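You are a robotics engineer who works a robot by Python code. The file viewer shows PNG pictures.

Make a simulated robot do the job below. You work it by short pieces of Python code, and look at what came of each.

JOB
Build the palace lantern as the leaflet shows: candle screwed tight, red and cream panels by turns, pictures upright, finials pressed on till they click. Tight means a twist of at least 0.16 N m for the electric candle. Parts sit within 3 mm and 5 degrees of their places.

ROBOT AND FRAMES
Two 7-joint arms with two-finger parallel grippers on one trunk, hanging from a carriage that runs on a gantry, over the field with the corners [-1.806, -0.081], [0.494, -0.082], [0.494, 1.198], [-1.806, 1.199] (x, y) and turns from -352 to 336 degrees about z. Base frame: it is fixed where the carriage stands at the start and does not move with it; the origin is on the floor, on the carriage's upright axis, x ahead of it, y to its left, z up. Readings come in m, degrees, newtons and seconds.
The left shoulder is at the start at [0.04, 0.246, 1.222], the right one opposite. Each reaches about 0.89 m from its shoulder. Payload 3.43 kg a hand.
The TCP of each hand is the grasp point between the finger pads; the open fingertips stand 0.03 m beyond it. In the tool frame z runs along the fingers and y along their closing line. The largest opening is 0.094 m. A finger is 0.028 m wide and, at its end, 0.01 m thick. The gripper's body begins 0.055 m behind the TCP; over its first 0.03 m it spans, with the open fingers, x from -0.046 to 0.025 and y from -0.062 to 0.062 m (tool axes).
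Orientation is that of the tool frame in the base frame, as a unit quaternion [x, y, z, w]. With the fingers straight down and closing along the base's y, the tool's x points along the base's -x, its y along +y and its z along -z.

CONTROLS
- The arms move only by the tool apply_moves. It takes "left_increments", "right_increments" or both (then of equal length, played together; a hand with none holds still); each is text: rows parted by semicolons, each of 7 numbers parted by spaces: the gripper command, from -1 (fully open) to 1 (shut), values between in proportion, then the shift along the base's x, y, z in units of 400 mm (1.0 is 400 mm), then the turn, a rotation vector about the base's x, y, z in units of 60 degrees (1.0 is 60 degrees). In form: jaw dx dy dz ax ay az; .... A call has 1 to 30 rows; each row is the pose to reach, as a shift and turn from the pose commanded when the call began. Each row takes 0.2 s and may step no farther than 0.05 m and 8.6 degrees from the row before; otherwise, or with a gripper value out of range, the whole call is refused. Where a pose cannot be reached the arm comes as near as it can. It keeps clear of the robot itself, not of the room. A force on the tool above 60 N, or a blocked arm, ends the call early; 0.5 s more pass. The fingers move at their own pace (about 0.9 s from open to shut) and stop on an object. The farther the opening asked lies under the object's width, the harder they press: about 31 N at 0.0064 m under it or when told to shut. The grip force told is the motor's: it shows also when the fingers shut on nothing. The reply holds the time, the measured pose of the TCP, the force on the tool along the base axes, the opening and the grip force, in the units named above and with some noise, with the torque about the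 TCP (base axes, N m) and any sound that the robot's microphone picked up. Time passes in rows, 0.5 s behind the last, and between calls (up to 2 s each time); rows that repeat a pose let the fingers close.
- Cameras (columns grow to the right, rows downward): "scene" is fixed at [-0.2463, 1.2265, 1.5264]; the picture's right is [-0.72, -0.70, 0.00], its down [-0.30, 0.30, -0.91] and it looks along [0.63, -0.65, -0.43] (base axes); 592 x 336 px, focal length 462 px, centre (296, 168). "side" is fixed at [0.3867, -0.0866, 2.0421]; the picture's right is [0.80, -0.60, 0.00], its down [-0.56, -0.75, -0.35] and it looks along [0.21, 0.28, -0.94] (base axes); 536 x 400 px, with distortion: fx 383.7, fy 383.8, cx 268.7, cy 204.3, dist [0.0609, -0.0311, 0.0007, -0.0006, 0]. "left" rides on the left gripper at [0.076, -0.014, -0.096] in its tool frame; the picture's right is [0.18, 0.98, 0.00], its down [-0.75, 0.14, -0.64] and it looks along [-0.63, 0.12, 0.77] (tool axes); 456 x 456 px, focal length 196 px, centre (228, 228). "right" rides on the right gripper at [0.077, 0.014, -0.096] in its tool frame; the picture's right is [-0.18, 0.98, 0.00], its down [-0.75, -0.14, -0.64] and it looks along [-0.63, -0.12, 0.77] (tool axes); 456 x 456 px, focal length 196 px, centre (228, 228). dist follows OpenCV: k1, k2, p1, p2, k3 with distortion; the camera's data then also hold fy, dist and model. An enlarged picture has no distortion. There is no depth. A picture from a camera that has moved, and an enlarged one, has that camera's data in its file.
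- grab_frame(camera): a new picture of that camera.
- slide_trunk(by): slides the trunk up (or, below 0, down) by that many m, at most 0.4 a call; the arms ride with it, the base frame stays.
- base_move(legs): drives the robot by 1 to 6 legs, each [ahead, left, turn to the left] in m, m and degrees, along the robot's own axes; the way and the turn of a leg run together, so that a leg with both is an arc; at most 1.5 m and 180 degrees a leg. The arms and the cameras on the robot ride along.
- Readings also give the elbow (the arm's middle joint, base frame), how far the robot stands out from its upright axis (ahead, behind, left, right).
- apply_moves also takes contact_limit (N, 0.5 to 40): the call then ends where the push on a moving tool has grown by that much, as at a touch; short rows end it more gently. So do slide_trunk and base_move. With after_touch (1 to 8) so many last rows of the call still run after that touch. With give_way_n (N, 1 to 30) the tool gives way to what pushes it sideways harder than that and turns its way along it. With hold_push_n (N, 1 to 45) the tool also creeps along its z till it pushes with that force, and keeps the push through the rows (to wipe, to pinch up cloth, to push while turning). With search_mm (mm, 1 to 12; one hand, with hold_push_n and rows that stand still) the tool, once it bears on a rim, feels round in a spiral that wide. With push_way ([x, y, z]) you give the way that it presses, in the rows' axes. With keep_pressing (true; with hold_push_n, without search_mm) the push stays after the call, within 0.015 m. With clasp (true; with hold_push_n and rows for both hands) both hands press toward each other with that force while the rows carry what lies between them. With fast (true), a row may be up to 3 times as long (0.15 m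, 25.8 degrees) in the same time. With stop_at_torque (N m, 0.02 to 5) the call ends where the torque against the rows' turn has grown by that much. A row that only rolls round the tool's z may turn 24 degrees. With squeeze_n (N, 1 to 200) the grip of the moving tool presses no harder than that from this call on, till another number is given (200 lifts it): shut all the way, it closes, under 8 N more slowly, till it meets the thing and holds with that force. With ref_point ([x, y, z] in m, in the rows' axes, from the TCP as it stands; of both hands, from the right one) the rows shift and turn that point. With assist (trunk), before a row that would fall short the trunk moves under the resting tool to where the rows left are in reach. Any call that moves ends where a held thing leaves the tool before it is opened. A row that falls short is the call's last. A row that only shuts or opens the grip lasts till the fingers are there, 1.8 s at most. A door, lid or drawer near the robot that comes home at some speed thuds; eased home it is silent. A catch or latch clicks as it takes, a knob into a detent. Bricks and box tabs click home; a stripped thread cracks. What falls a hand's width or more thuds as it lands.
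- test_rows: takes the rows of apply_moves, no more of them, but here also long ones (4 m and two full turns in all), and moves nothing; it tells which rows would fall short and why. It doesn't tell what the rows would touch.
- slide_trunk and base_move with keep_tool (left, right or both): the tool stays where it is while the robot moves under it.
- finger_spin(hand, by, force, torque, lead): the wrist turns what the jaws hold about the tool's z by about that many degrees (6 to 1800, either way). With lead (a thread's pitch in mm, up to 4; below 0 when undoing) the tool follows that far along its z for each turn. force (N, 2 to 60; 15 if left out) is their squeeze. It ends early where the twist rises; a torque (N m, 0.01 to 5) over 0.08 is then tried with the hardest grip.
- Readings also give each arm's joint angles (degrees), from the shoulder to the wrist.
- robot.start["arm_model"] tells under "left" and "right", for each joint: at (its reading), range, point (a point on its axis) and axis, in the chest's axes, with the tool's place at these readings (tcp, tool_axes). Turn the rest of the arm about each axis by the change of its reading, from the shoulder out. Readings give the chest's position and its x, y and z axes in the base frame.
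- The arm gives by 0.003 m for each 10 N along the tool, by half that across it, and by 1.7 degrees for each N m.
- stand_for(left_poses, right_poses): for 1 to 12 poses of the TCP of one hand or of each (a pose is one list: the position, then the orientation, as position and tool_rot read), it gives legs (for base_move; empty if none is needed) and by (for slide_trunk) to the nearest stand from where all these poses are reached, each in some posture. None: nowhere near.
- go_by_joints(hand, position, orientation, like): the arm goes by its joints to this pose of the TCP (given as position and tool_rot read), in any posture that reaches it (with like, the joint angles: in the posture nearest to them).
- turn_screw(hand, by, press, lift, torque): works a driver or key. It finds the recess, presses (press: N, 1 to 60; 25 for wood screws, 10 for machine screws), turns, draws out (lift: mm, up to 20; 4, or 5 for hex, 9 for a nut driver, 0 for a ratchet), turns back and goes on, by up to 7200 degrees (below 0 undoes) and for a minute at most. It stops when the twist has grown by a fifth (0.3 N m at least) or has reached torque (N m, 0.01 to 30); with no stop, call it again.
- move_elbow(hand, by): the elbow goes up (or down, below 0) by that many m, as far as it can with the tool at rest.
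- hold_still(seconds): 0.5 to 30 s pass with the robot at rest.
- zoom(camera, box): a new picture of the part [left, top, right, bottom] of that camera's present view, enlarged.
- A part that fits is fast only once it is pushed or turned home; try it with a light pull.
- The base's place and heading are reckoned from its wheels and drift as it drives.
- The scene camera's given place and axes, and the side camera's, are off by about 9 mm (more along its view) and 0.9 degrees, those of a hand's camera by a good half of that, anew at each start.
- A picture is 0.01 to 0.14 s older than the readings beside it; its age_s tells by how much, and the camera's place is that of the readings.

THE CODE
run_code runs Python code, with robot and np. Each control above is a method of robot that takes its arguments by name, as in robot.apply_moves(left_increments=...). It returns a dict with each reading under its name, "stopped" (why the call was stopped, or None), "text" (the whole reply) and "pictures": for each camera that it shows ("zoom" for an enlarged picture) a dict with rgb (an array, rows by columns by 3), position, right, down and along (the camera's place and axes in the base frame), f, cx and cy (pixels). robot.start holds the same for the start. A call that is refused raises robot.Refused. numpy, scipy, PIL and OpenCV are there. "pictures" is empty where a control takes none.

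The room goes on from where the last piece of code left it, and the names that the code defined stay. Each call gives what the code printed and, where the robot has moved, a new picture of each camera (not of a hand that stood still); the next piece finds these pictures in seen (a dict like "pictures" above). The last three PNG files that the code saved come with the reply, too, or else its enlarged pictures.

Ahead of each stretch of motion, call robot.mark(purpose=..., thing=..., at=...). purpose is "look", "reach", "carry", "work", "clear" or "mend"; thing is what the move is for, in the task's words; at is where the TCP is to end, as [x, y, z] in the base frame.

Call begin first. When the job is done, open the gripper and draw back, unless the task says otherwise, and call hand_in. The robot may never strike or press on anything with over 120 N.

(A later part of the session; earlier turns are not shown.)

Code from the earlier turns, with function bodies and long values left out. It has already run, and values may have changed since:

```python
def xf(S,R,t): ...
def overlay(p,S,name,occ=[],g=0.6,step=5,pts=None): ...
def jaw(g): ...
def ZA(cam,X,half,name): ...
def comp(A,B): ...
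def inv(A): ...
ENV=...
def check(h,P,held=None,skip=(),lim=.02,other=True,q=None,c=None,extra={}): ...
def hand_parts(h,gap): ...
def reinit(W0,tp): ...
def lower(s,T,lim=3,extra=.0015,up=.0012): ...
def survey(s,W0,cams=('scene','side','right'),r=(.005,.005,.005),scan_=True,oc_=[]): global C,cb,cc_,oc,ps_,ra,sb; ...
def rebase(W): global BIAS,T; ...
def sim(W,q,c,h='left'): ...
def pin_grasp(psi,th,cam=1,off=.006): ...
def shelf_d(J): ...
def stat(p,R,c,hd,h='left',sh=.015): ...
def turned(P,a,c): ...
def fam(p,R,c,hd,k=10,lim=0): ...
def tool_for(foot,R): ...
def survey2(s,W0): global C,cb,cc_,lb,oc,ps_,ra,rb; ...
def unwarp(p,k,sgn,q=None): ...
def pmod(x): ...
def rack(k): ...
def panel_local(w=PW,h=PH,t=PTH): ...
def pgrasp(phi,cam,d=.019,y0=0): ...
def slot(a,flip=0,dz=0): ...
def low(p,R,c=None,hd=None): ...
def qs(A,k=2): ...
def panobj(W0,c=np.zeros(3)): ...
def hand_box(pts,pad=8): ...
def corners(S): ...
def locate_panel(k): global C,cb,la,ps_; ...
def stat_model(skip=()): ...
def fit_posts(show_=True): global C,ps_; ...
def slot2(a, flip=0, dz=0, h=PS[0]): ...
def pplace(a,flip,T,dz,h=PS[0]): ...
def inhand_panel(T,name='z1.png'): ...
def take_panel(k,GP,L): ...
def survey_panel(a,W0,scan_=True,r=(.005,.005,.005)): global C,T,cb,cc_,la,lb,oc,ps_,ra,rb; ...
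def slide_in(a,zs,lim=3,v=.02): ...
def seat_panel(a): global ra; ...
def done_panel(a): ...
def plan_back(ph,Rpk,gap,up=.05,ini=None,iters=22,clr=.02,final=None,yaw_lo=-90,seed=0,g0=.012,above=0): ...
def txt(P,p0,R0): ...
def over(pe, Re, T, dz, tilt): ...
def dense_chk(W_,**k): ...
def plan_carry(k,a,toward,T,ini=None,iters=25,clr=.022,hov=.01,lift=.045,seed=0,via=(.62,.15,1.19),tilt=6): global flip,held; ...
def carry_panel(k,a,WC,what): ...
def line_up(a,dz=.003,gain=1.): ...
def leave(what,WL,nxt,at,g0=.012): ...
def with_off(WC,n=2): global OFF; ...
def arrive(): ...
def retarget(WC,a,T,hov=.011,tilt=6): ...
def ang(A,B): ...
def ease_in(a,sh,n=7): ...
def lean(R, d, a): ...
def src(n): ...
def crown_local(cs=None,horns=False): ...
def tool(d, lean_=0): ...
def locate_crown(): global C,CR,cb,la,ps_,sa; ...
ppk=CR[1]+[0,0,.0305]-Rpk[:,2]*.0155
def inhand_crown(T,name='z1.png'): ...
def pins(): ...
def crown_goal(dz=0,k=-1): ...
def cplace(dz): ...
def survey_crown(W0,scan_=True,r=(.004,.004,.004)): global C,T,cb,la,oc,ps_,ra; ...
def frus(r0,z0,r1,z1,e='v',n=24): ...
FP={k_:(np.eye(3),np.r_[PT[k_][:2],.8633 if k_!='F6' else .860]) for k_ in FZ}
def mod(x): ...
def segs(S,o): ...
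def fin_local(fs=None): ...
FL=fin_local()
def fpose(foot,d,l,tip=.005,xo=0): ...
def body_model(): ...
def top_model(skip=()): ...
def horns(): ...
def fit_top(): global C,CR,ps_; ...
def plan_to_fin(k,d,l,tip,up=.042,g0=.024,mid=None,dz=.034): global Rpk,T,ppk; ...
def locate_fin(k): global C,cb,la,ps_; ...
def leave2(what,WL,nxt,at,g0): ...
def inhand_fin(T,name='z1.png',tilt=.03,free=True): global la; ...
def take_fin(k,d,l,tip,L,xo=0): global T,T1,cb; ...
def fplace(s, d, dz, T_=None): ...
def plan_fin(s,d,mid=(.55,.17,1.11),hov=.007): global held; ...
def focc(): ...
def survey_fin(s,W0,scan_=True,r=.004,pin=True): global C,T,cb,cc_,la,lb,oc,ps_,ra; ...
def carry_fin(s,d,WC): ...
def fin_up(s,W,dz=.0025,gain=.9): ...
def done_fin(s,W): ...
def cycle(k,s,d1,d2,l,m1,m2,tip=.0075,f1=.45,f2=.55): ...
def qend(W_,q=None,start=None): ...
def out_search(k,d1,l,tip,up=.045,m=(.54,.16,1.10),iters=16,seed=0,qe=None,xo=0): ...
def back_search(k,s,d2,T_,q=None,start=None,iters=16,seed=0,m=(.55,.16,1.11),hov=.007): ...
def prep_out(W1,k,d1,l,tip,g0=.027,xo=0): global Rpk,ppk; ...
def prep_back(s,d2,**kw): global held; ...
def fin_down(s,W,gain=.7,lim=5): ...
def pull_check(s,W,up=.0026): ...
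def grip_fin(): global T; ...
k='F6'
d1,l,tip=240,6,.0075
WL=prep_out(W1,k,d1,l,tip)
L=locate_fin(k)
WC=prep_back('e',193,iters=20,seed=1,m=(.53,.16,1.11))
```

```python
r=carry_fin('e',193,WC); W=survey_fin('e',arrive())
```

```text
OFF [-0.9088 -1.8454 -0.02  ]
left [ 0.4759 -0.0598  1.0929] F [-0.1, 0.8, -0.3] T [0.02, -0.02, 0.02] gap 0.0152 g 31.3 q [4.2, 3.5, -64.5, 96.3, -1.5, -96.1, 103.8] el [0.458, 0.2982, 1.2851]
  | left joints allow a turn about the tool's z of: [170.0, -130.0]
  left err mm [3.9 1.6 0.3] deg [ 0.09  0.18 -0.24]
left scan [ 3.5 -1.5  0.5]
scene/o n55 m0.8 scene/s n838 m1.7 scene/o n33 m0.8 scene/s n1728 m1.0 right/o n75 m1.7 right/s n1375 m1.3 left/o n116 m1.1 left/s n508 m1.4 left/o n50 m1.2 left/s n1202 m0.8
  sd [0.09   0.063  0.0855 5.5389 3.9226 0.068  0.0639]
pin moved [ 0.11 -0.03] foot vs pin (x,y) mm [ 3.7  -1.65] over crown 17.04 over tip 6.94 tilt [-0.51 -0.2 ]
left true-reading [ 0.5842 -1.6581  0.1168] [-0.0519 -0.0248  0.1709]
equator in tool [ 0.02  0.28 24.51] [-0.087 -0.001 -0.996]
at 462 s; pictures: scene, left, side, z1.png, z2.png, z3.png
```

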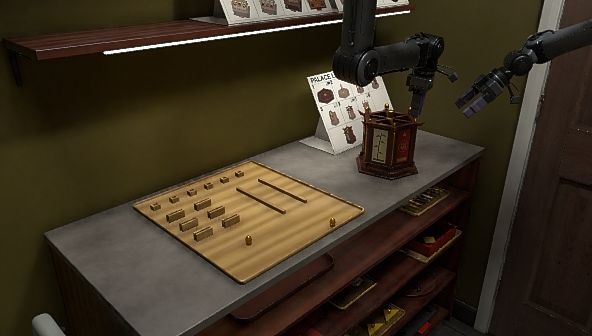

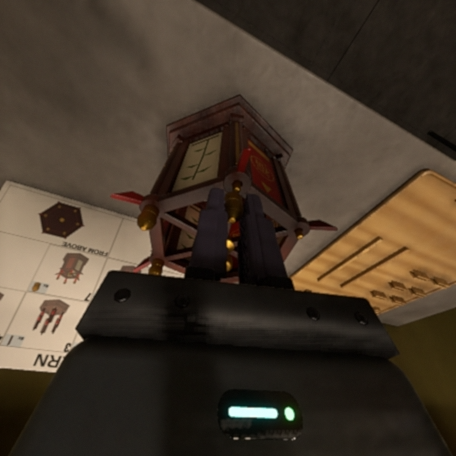

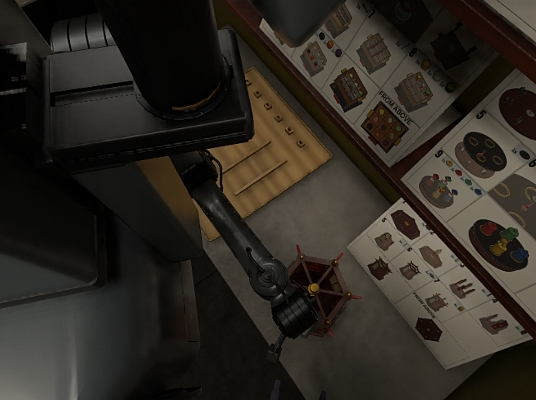

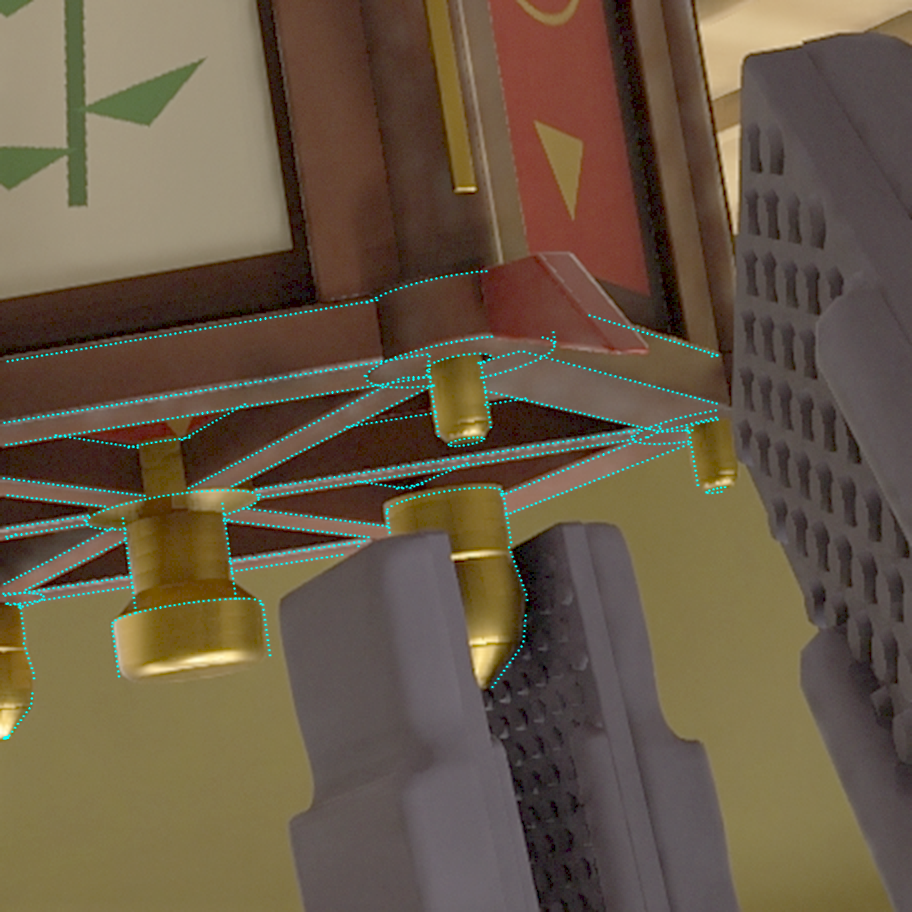

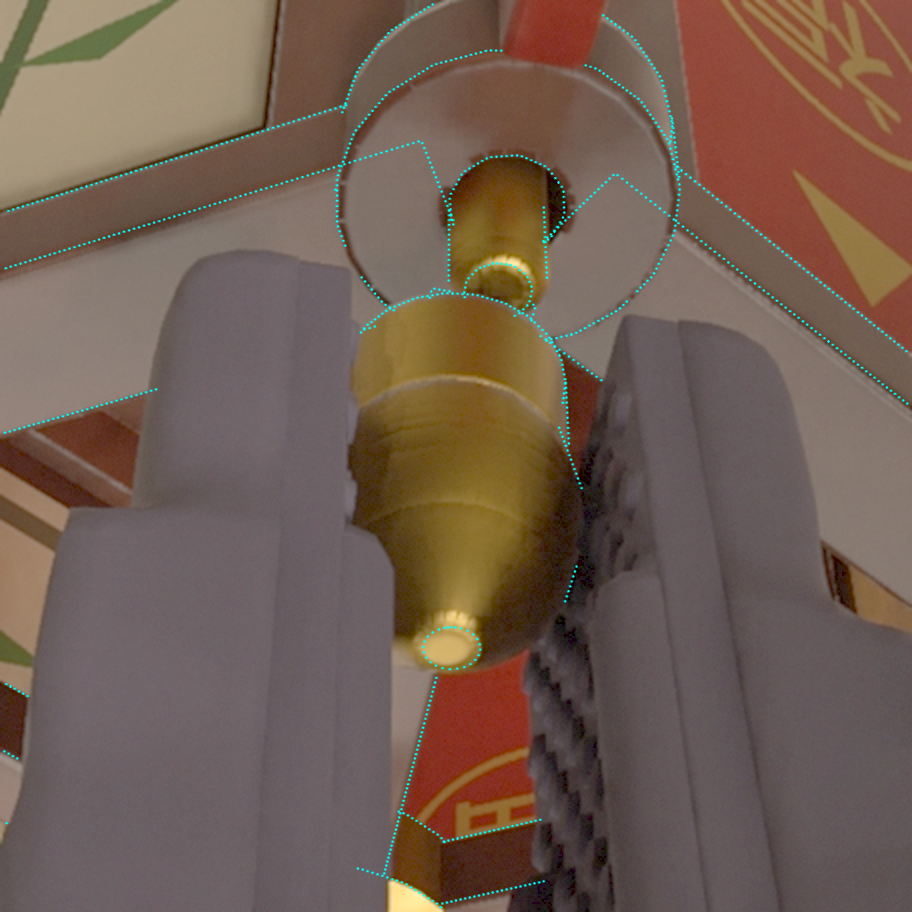

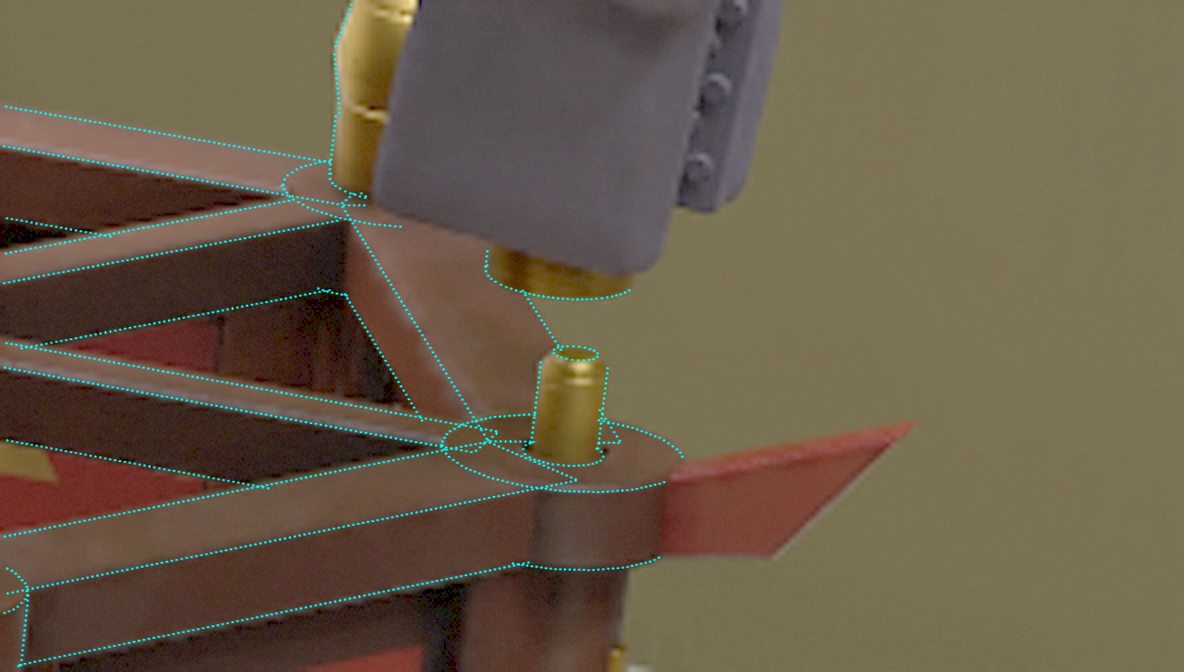

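```python
W=fin_up('e',W,.0024,.85)
```

```text
left [ 0.4705 -0.0588  1.0886] F [-0.2, -0.1, -0.8] T [0.0, 0.02, -0.01] gap 0.0152 g 30.8 q [4.1, 3.7, -65.2, 96.0, -1.2, -95.7, 104.4] el [0.4575, 0.2977, 1.2821]
  | left joints allow a turn about the tool's z of: [180.0, -130.0]
left scan [-1.5   0.5   1.25]
scene/o n53 m1.1 scene/s n835 m1.6 scene/o n34 m1.0 scene/s n1743 m1.0 right/o n75 m1.3 right/s n1297 m1.3 left/o n90 m0.7 left/s n384 m1.0 left/o n41 m1.5 left/s n1165 m0.8
  sd [0.0897 0.0676 0.1011 4.5821 4.0615 0.0883 0.1031]
pin moved [-0.02  0.03] foot vs pin (x,y) mm [-0.44 -0.14] over crown 13.08 over tip 2.98 tilt [-0.69 -0.76]
left true-reading [ 1.8131 -0.9309  0.6068] [-0.0822  0.0132  0.0169]
equator in tool [ 0.12 -0.   24.65] [-0.081 -0.01  -0.997]
at 462 s; pictures: scene, left, side, z1.png, z2.png, z3.png
```

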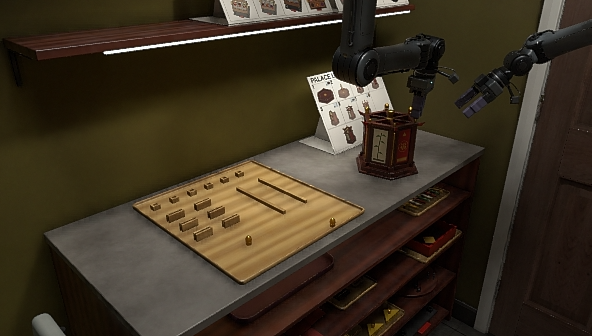

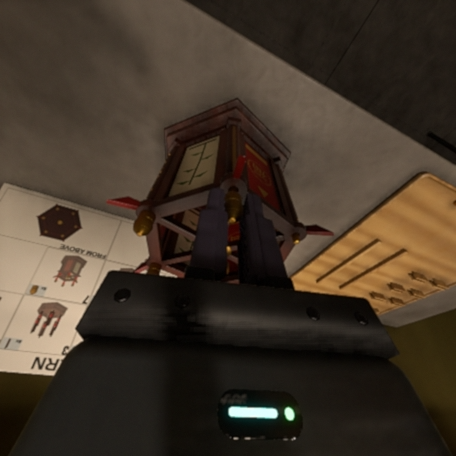

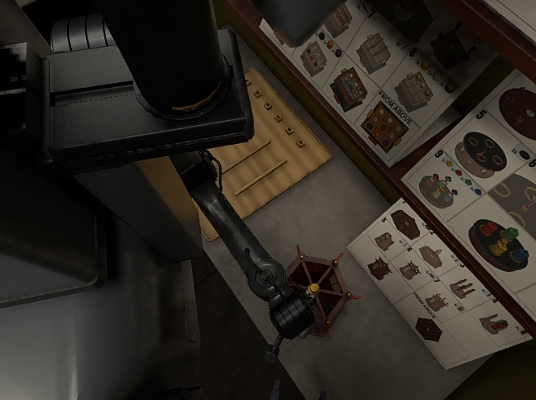

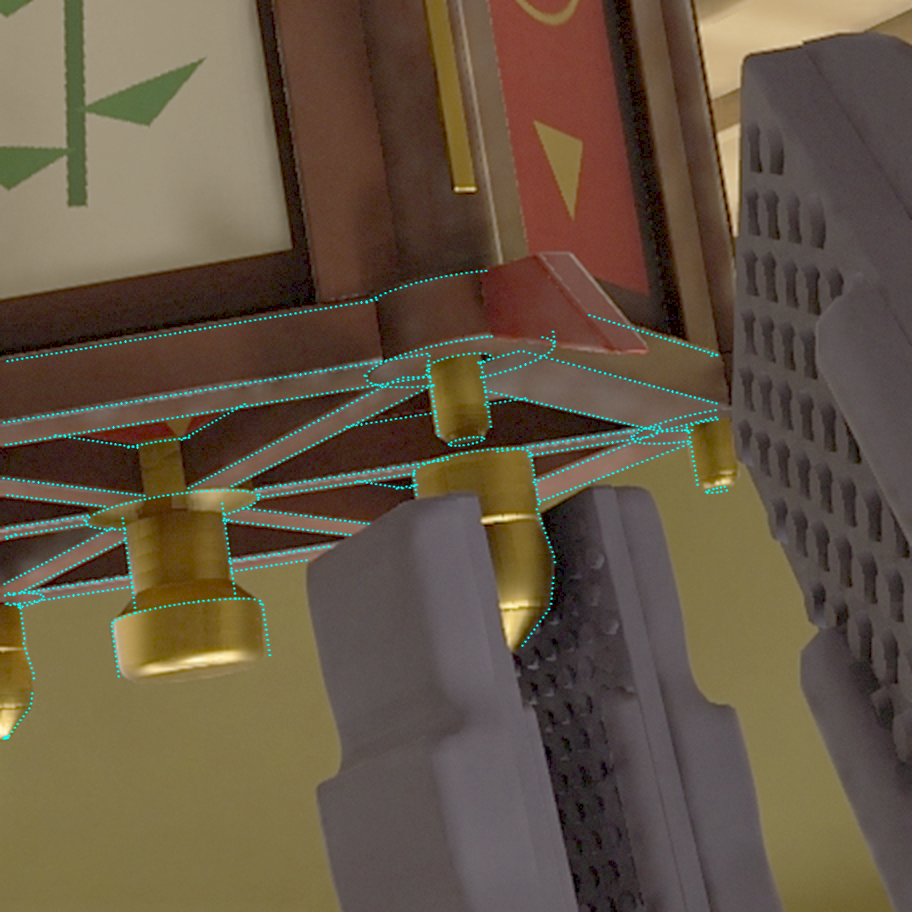

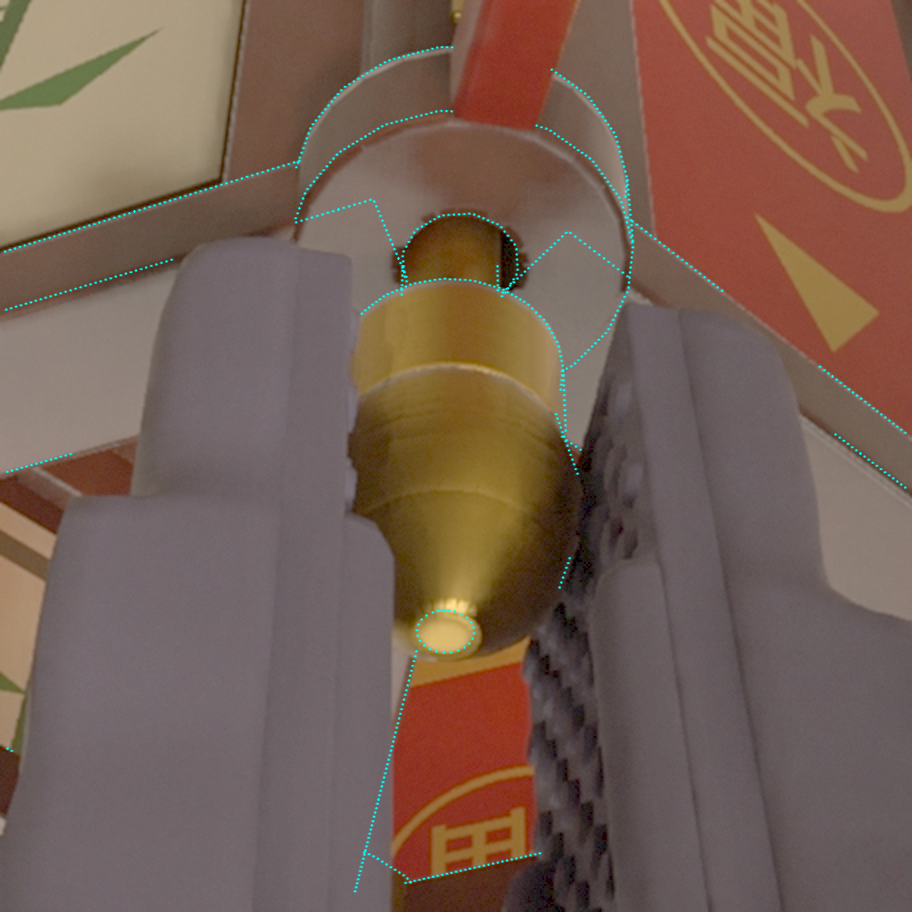

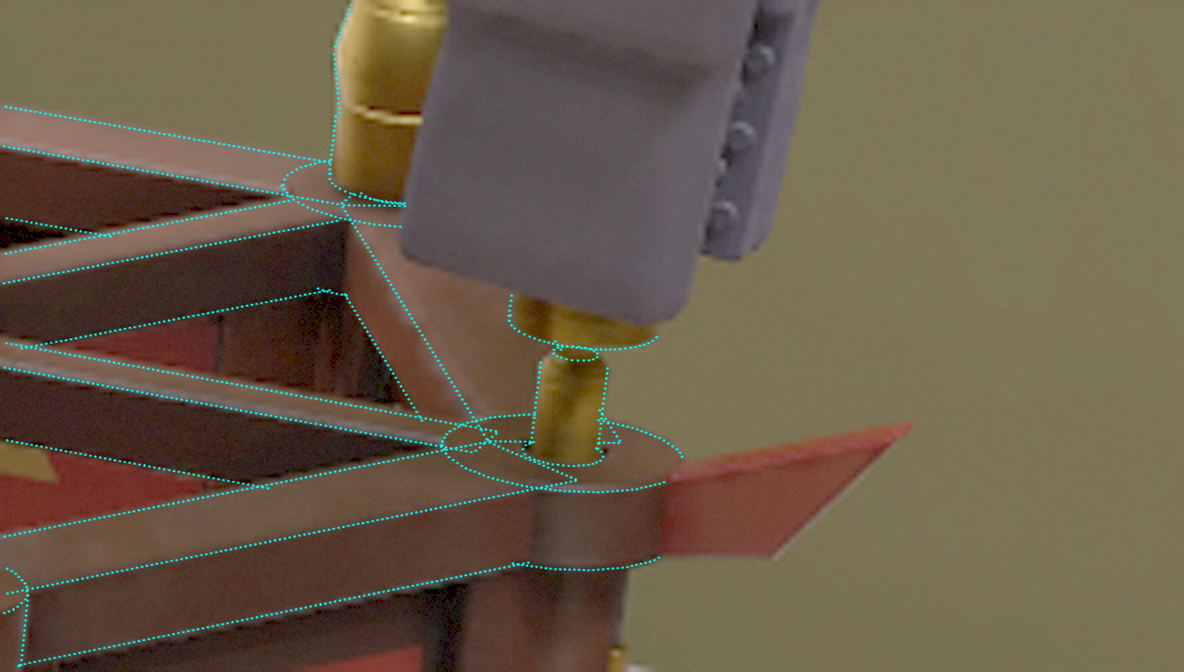

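```python
W=fin_down('e',W,gain=.5)
```

```text
STOPPED stopped in row 9 (left hand): the force on the tool changed by as much as was asked; the commanded pose now lies on the row's line, as far along as the tool got
left [ 0.4701 -0.0579  1.0776] F [0.3, 0.2, -0.7] T [-0.03, -0.08, -0.01] gap 0.0152 g 30.6 q [4.1, 3.8, -65.6, 94.3, -0.9, -93.7, 104.4] el [0.4536, 0.2995, 1.2814]
  | left joints allow a turn about the tool's z of: [340.0, -130.0]
  | heard: snap
  | stopped in row 9 (left hand): the force on the tool changed by as much as was asked; the commanded pose now lies on the row's line, as far along as the tool got
moved [ -0.4   0.9 -11. ] of 13.080267668766243
left scan [-0.   0.5 -0.5]
scene/o n22 m1.9 scene/s n821 m1.8 scene/o n12 m0.5 scene/s n1733 m1.0 right/o n44 m1.5 right/s n1084 m1.2 left/o n81 m0.9 left/s n232 m1.4 left/o n38 m1.7 left/s n1136 m0.9
  sd [0.1006 0.074  0.1123 5.0019 3.9684 0.3    0.3   ]
pin moved [0. 0.] foot vs pin (x,y) mm [-0.16  0.19] over crown 1.18 over tip -8.92 tilt [-0.95 -0.91]
left true-reading [ 2.2464 -1.7177  0.0002] [-0.0334  0.1135  0.3093]
equator in tool [-0.11  0.08 24.97] [-0.075 -0.011 -0.997]
at 465 s; pictures: scene, left, side, z1.png, z2.png, z3.png
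```

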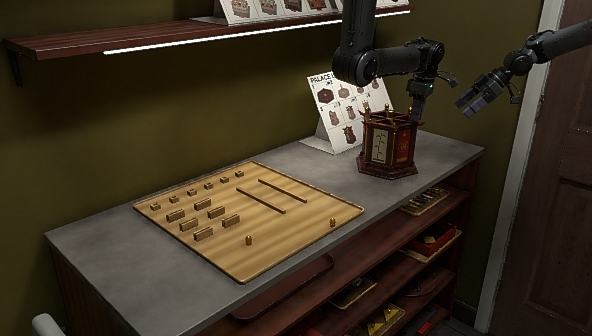

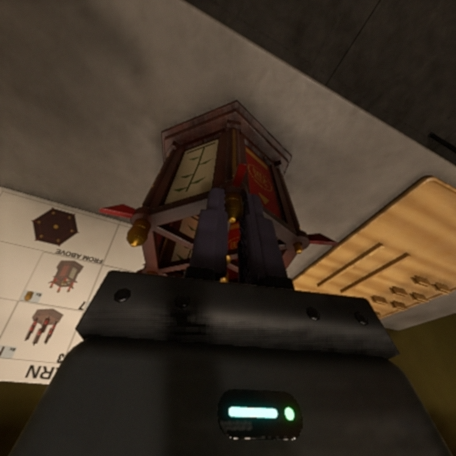

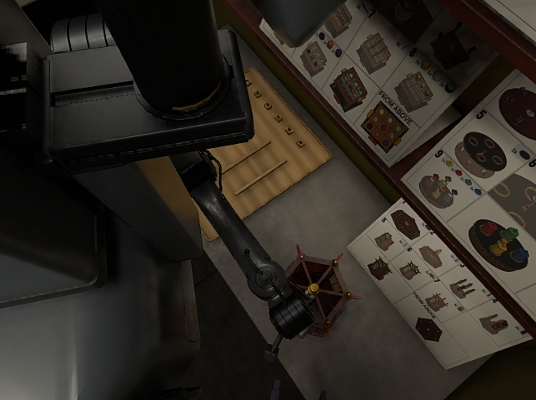

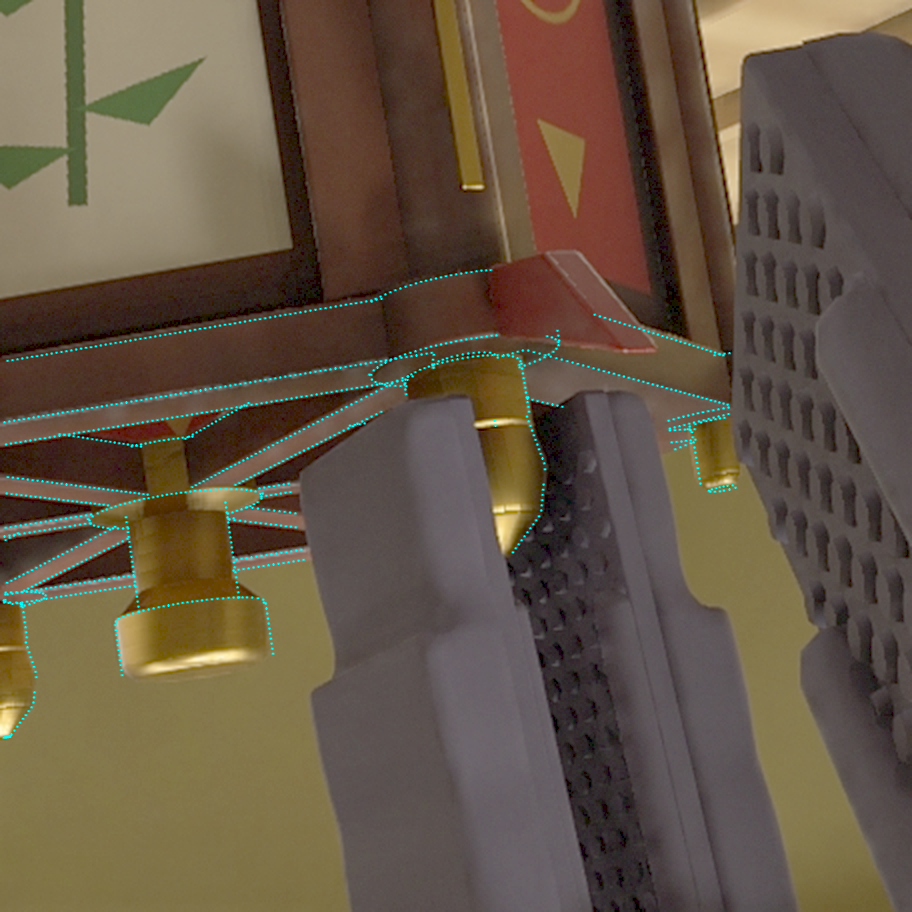

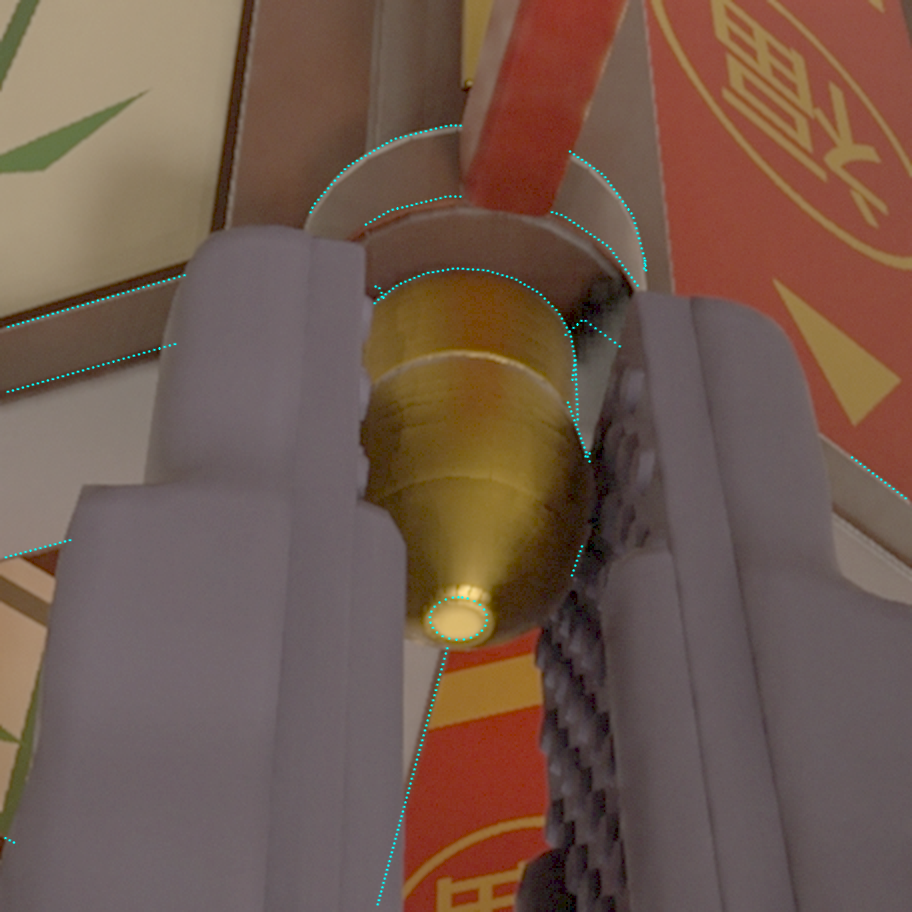

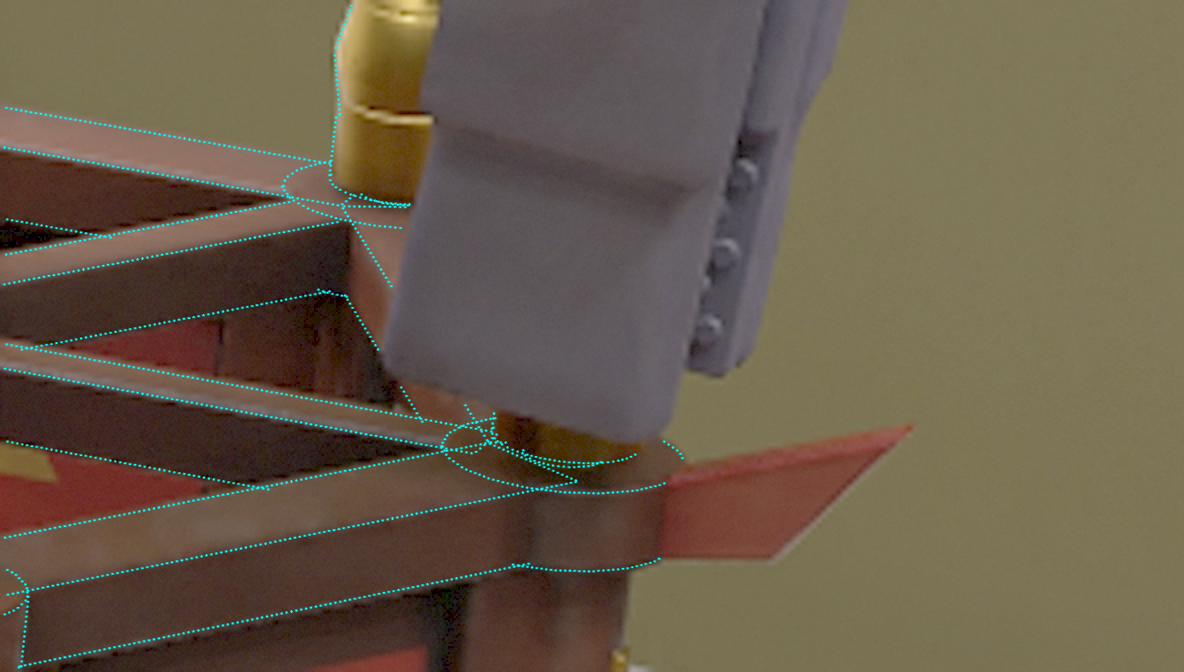

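```python
ok=pull_check('e',W,up=.0022);print(ok)
```

```text
left [ 0.47   -0.0586  1.0793] F [0.3, 0.1, -1.6] T [-0.06, 0.04, 0.0] gap 0.0152 g 31.1 q [4.1, 3.9, -65.6, 94.8, -0.8, -94.1, 104.4] el [0.4576, 0.3013, 1.2796]
  | left joints allow a turn about the tool's z of: [340.0, -130.0]
pull: moved [-0.1 -0.7  1.7] mean force [0.46, -0.93, -2.25]
left [ 0.4708 -0.0579  1.0775] F [0.5, -0.1, -1.7] T [-0.04, -0.01, 0.02] gap 0.0152 g 31.1 q [4.1, 3.9, -65.6, 94.4, -0.8, -93.8, 104.3] el [0.4571, 0.2994, 1.2816]
  | left joints allow a turn about the tool's z of: [340.0, -130.0]
back: moved [ 0.7  0.  -0.1] mean force [0.1, -0.3, -1.77]
True
at 466 s; pictures: scene, side, z1.png
```

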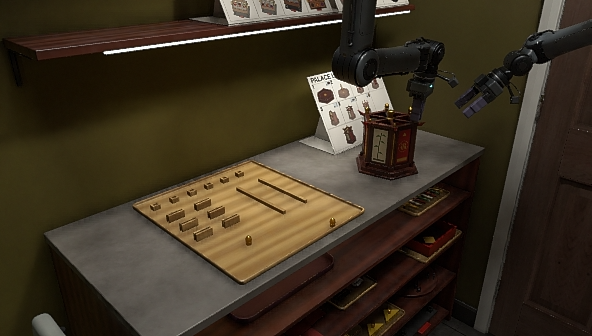

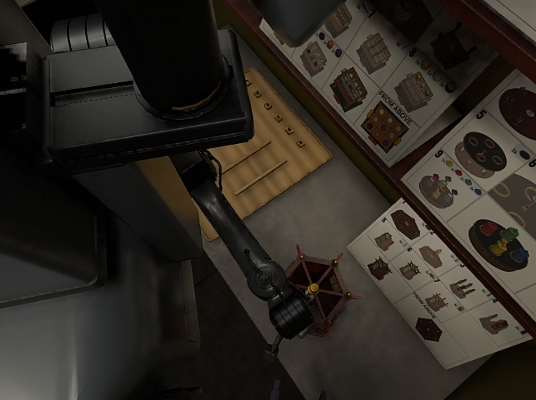

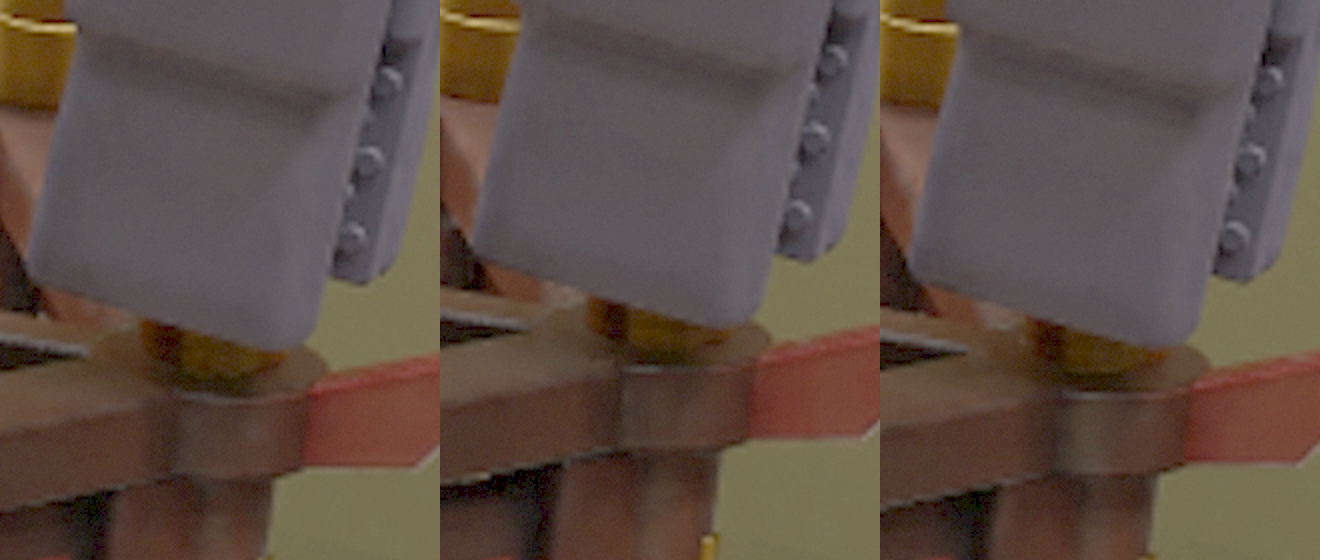

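```python
done_fin('e',W)
k='F1';d1,l,tip=250,0,.009
cb=ZA('scene',FP[k][1]+[0,0,.012],20,'z2.png');overlay(cb,xf(FL,*FP[k])+ENV['rim'] if isinstance(ENV['rim'],list) else xf(FL,*FP[k]),'z2.png',g=.6)
for dd in (220,235,250,265):
    pp,Rp=fpose(FP[k][1],dd,0,tip);print(dd);A=check('left',[(pp,Rp,jaw(.027))],lim=.012)
```

```text
220
left n 1 ik err 0.0000 min margin 34 q end [-32.  48. -49.  91.  -1. -36. 130.] el [0.43 0.58 1.4 ]
   clear: fing-rim 1.3@0, fing-F1 5.4@0, fing-tray 9.0@0
235
left n 1 ik err 0.0000 min margin 30 q end [-35.  46. -44.  91.  -2. -36. 142.] el [0.41 0.58 1.4 ]
   clear: fing-rim 1.3@0, fing-F1 5.0@0, fing-tray 9.0@0
250
left n 1 ik err 0.0001 min margin 18 q end [-37.  45. -41.  91.  -2. -36. 154.] el [0.4  0.58 1.4 ]
   clear: fing-rim 1.3@0, fing-F1 5.5@0, fing-tray 9.0@0
265
left n 1 ik err 0.0000 min margin 6 q end [-39.  43. -37.  91.  -3. -36. 166.] el [0.39 0.58 1.4 ]
   clear: fing-rim 1.3@0, fing-F1 5.3@0, fing-tray 9.0@0
at 466 s; pictures: z2.png
```

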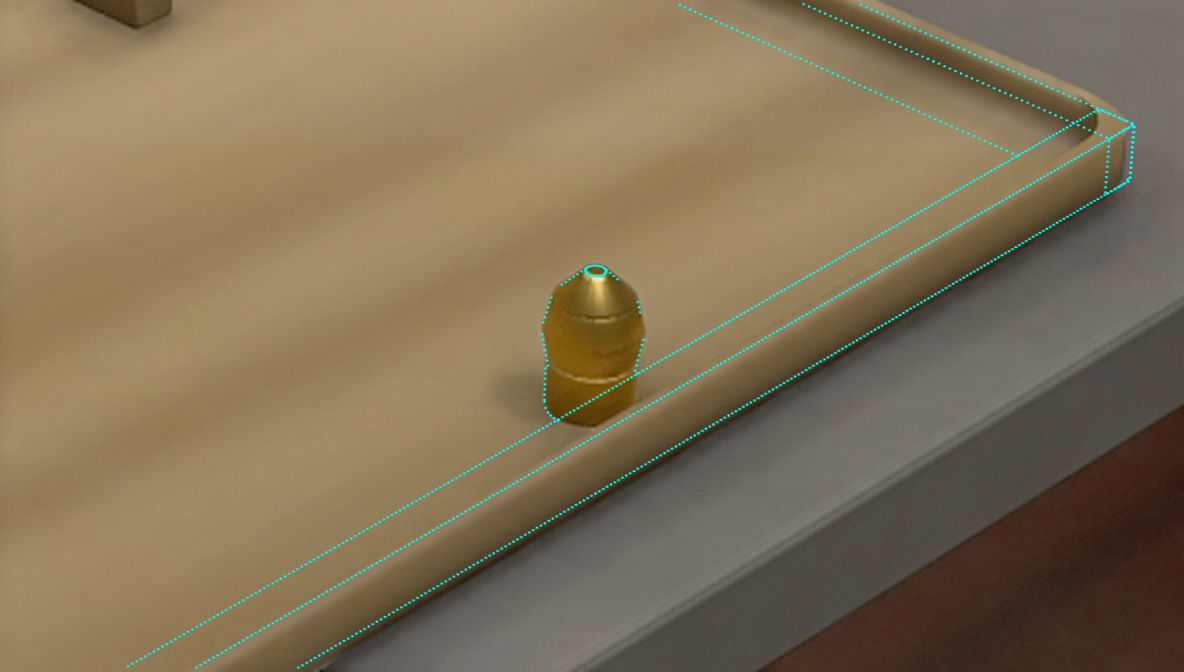

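```python
for dd in (170,180,190,200):
  for xo in (0,.002):
    pp,Rp=fpose(FP[k][1],dd,0,.008,xo);print(dd,xo,pp.round(4));A=check('left',[(pp,Rp,jaw(.027))],lim=.012)
print(ENV['rim'][0] if isinstance(ENV['rim'],list) else None)
```

```text
170 0 [0.4297 0.3965 0.9013]
left n 1 ik err 0.0000 min margin 48 q end [-18.  53. -71.  91.   2. -36.  93.] el [0.48 0.58 1.4 ]
   clear: fing-rim 0.3@0, fing-F1 5.4@0, fing-tray 8.0@0, fing-table 11.3@0
170 0.002 [0.4317 0.3962 0.9013]
left n 1 ik err 0.0000 min margin 48 q end [-18.  53. -70.  91.   2. -36.  92.] el [0.48 0.58 1.4 ]
   clear: fing-rim 0.3@0, fing-F1 5.1@0, fing-tray 8.0@0, fing-table 11.3@0
180 0 [0.4297 0.3965 0.9013]
left n 1 ik err 0.0000 min margin 45 q end [-21.  52. -66.  91.   2. -36. 100.] el [0.47 0.58 1.4 ]
   clear: fing-rim 0.3@0, fing-F1 5.6@0, fing-tray 8.0@0, fing-table 11.3@0
180 0.002 [0.4317 0.3965 0.9013]
left n 1 ik err 0.0000 min margin 45 q end [-21.  52. -66.  91.   1. -36. 100.] el [0.47 0.58 1.4 ]
   clear: fing-rim 0.3@0, fing-F1 5.6@0, fing-tray 8.0@0, fing-table 11.3@0
190 0 [0.4297 0.3965 0.9013]
left n 1 ik err 0.0000 min margin 43 q end [-23.  52. -62.  91.   1. -36. 108.] el [0.46 0.58 1.4 ]
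   clear: fing-rim 0.3@0, fing-F1 5.4@0, fing-tray 8.0@0, fing-table 11.3@0
190 0.002 [0.4317 0.3968 0.9013]
left n 1 ik err 0.0000 min margin 42 q end [-24.  52. -61.  91.   1. -36. 108.] el [0.46 0.58 1.4 ]
   clear: fing-rim 0.3@0, fing-F1 5.1@0, fing-tray 8.0@0, fing-table 11.3@0
200 0 [0.4297 0.3965 0.9013]
left n 1 ik err 0.0000 min margin 40 q end [-26.  51. -58.  91.   0. -36. 115.] el [0.45 0.58 1.4 ]
   clear: fing-rim 0.3@0, fing-F1 5.1@0, fing-tray 8.0@0, fing-table 11.3@0
200 0.002 [0.4316 0.3972 0.9013]
left n 1 ik err 0.0000 min margin 39 q end [-27.  51. -57.  91.   0. -36. 115.] el [0.45 0.58 1.4 ]
   clear: fing-rim 0.3@0, fing-F1 5.3@0, fing-tray 8.0@0, fing-table 11.3@0
{'B': array([[0.904, 0.271, 0.86 ],
       [0.911, 0.271, 0.86 ],
       [0.911, 0.728, 0.86 ],
       [0.904, 0.728, 0.86 ]]), 'T': array([[0.904, 0.271, 0.871],
       [0.911, 0.271, 0.871],
       [0.911, 0.728, 0.871],
       [0.904, 0.728, 0.871]]), 'e': 'tbv', 'cyl': False}
at 466 s; pictures: none, as the robot has not moved
```

```python
d1,l,tip=230,0,.009
res=[]
for sd in (0,1):
    Wb,pp,Rp=out_search(k,d1,l,tip,up=.05,m=(.49,.11,1.12),iters=18,seed=sd); qe=qend(Wb+[(pp,Rp)]); res.append((Wb,qe))
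Tp=comp(inv((Rp,pp)),FP[k])
for d2 in (235,250):
    Wc=back_search(k,'a',d2,Tp,q=res[0][1],start=(pp,Rp),iters=14,seed=0,m=(.55,.16,1.11));qend(Wc,q=res[0][1],start=(pp,Rp))
```

```text
cost 24.1 rows 14 len 0.57 clear 23 arm 119 margin 13 err 0.003 [-34.  53. -49. 100.  -0. -39. 142.]
    [0.471 0.104 1.119] [ 0.12 -0.09 -0.99] [-0.88 -0.48 -0.07]
    [0.443 0.27  1.023] [ 0.05 -0.03 -1.  ] [-0.54 -0.84 -0.  ]
   margin 15 q1min -36 q2min 4 q4max 126 q6min -100 end [-31.  48. -50.  91.  -1. -36. 140.] rows 18
cost 24.0 rows 14 len 0.57 clear 24 arm 123 margin 13 err 0.002 [-34.  54. -50. 100.  -0. -39. 143.]
    [0.453 0.103 1.118] [ 0.04 -0.01 -1.  ] [-0.91 -0.42 -0.03]
    [0.442 0.29  1.011] [ 0.09 -0.07 -0.99] [-0.8  -0.6  -0.03]
   margin 14 q1min -34 q2min 4 q4max 125 q6min -101 end [-31.  49. -51.  91.  -1. -36. 141.] rows 17
cost 21.7 rows 13 len 0.51 clear 18 arm 108 margin 14 err 0.004 [-11.   7. -34. 108.  -2. -95. 117.]
    [0.469 0.306 1.005] [ 0.11 -0.26 -0.96] [-0.67 -0.73  0.12]
    [0.529 0.199 1.12 ] [ 0.14  0.1  -0.98] [-0.35 -0.92 -0.15]
   margin 14 q1min -35 q2min 7 q4max 130 q6min -99 end [-11.   7. -34. 108.  -4. -95. 119.] rows 15
cost 21.4 rows 12 len 0.50 clear 18 arm 108 margin 16 err 0.003 [-10.   8. -36. 108.   3. -95. 129.]
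    [0.475 0.274 1.029] [ 0.11 -0.08 -0.99] [-0.61 -0.79  0.  ]
    [0.524 0.17  1.12 ] [ 0.12  0.1  -0.99] [-0.46 -0.88 -0.14]
   margin 16 q1min -34 q2min 8 q4max 127 q6min -99 end [-10.   8. -36. 108.   2. -95. 130.] rows 15
at 466 s; pictures: none, as the robot has not moved
```

```python
W1=res[0][0];WL=prep_out(W1,k,d1,l,tip)
```

```text
left n 54 ik err 0.0002 min margin 15 q end [-31.  49. -51.  91.  -1. -36. 141.] el [0.43 0.58 1.4 ]
   clear: fing-rim 1.3@53, fing-Ne 4.3@3, fing-F1 5.5@49, fing-tray 9.0@53, fing-Se 9.9@0, fing-crown 11.8@0, fing-table 12.3@53, fing-W223 23.9@0, fing-W163 23.9@0
18 rows: every row is in reach
at 466 s; pictures: scene, side
```

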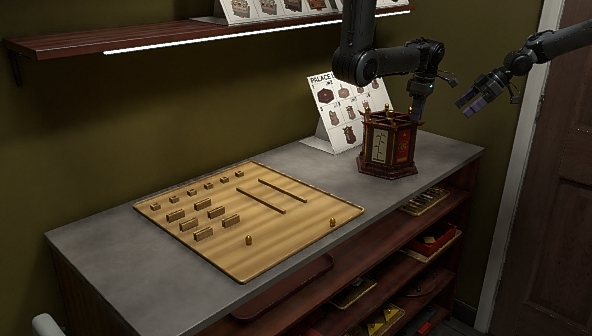

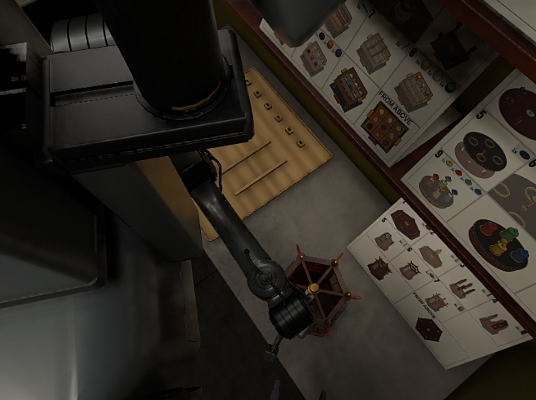

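```python
r=leave2('finial',WL,'finial',ppk,.027); fit_top(); L=locate_fin(k)
```

```text
left [ 0.4705 -0.059   1.0763] F [-0.6, 0.2, -0.2] T [0.02, 0.0, -0.02] gap 0.0269 g 0.0 q [4.1, 3.7, -65.7, 94.2, -0.8, -93.8, 104.4] el [0.4579, 0.298, 1.2832]
  | left joints allow a turn about the tool's z of: [340.0, -130.0]
left [0.4299 0.3953 0.9361] F [-0.1, 0.3, -0.3] T [-0.02, 0.01, 0.0] gap 0.028 g 0.1 q [-32.4, 54.0, -52.1, 99.5, 0.1, -39.4, 143.7] el [0.4422, 0.5978, 1.4251]
  | left joints allow a turn about the tool's z of: [360.0, -100.0]
  left err mm [-1.5  0.4  0.3] deg [ 0.06  0.15 -0.1 ]
crown vs goal [-0.27  0.37  0.71] [-0.01 -0.04 -0.18]
b finial off socket [-0.2 -0.1] over crown 1.2 | a pin off socket [0.1 0.2] over crown 0.4 | f pin off socket [0. 0.] over crown 0.4 | e finial off socket [ 0.2 -0.1] over crown 1.2 | d finial off socket [-0.   0.2] over crown 1.1 | c finial off socket [-0.2  0.7] over crown 1.2 | 
scan [-0.6 -1.2 -0. ]
left/o n93 m0.7 scene/o n89 m0.6
  sd [0.2545 0.2783 0.0962]
finial [ 0.0285 -0.1692  0.015 ] true-reading [ 1.0956 -3.1186 -0.981 ] [-0.0507 -0.1562  0.0977]
at 471 s; pictures: scene, left, side, z3.png, z1.png, z2.png
```

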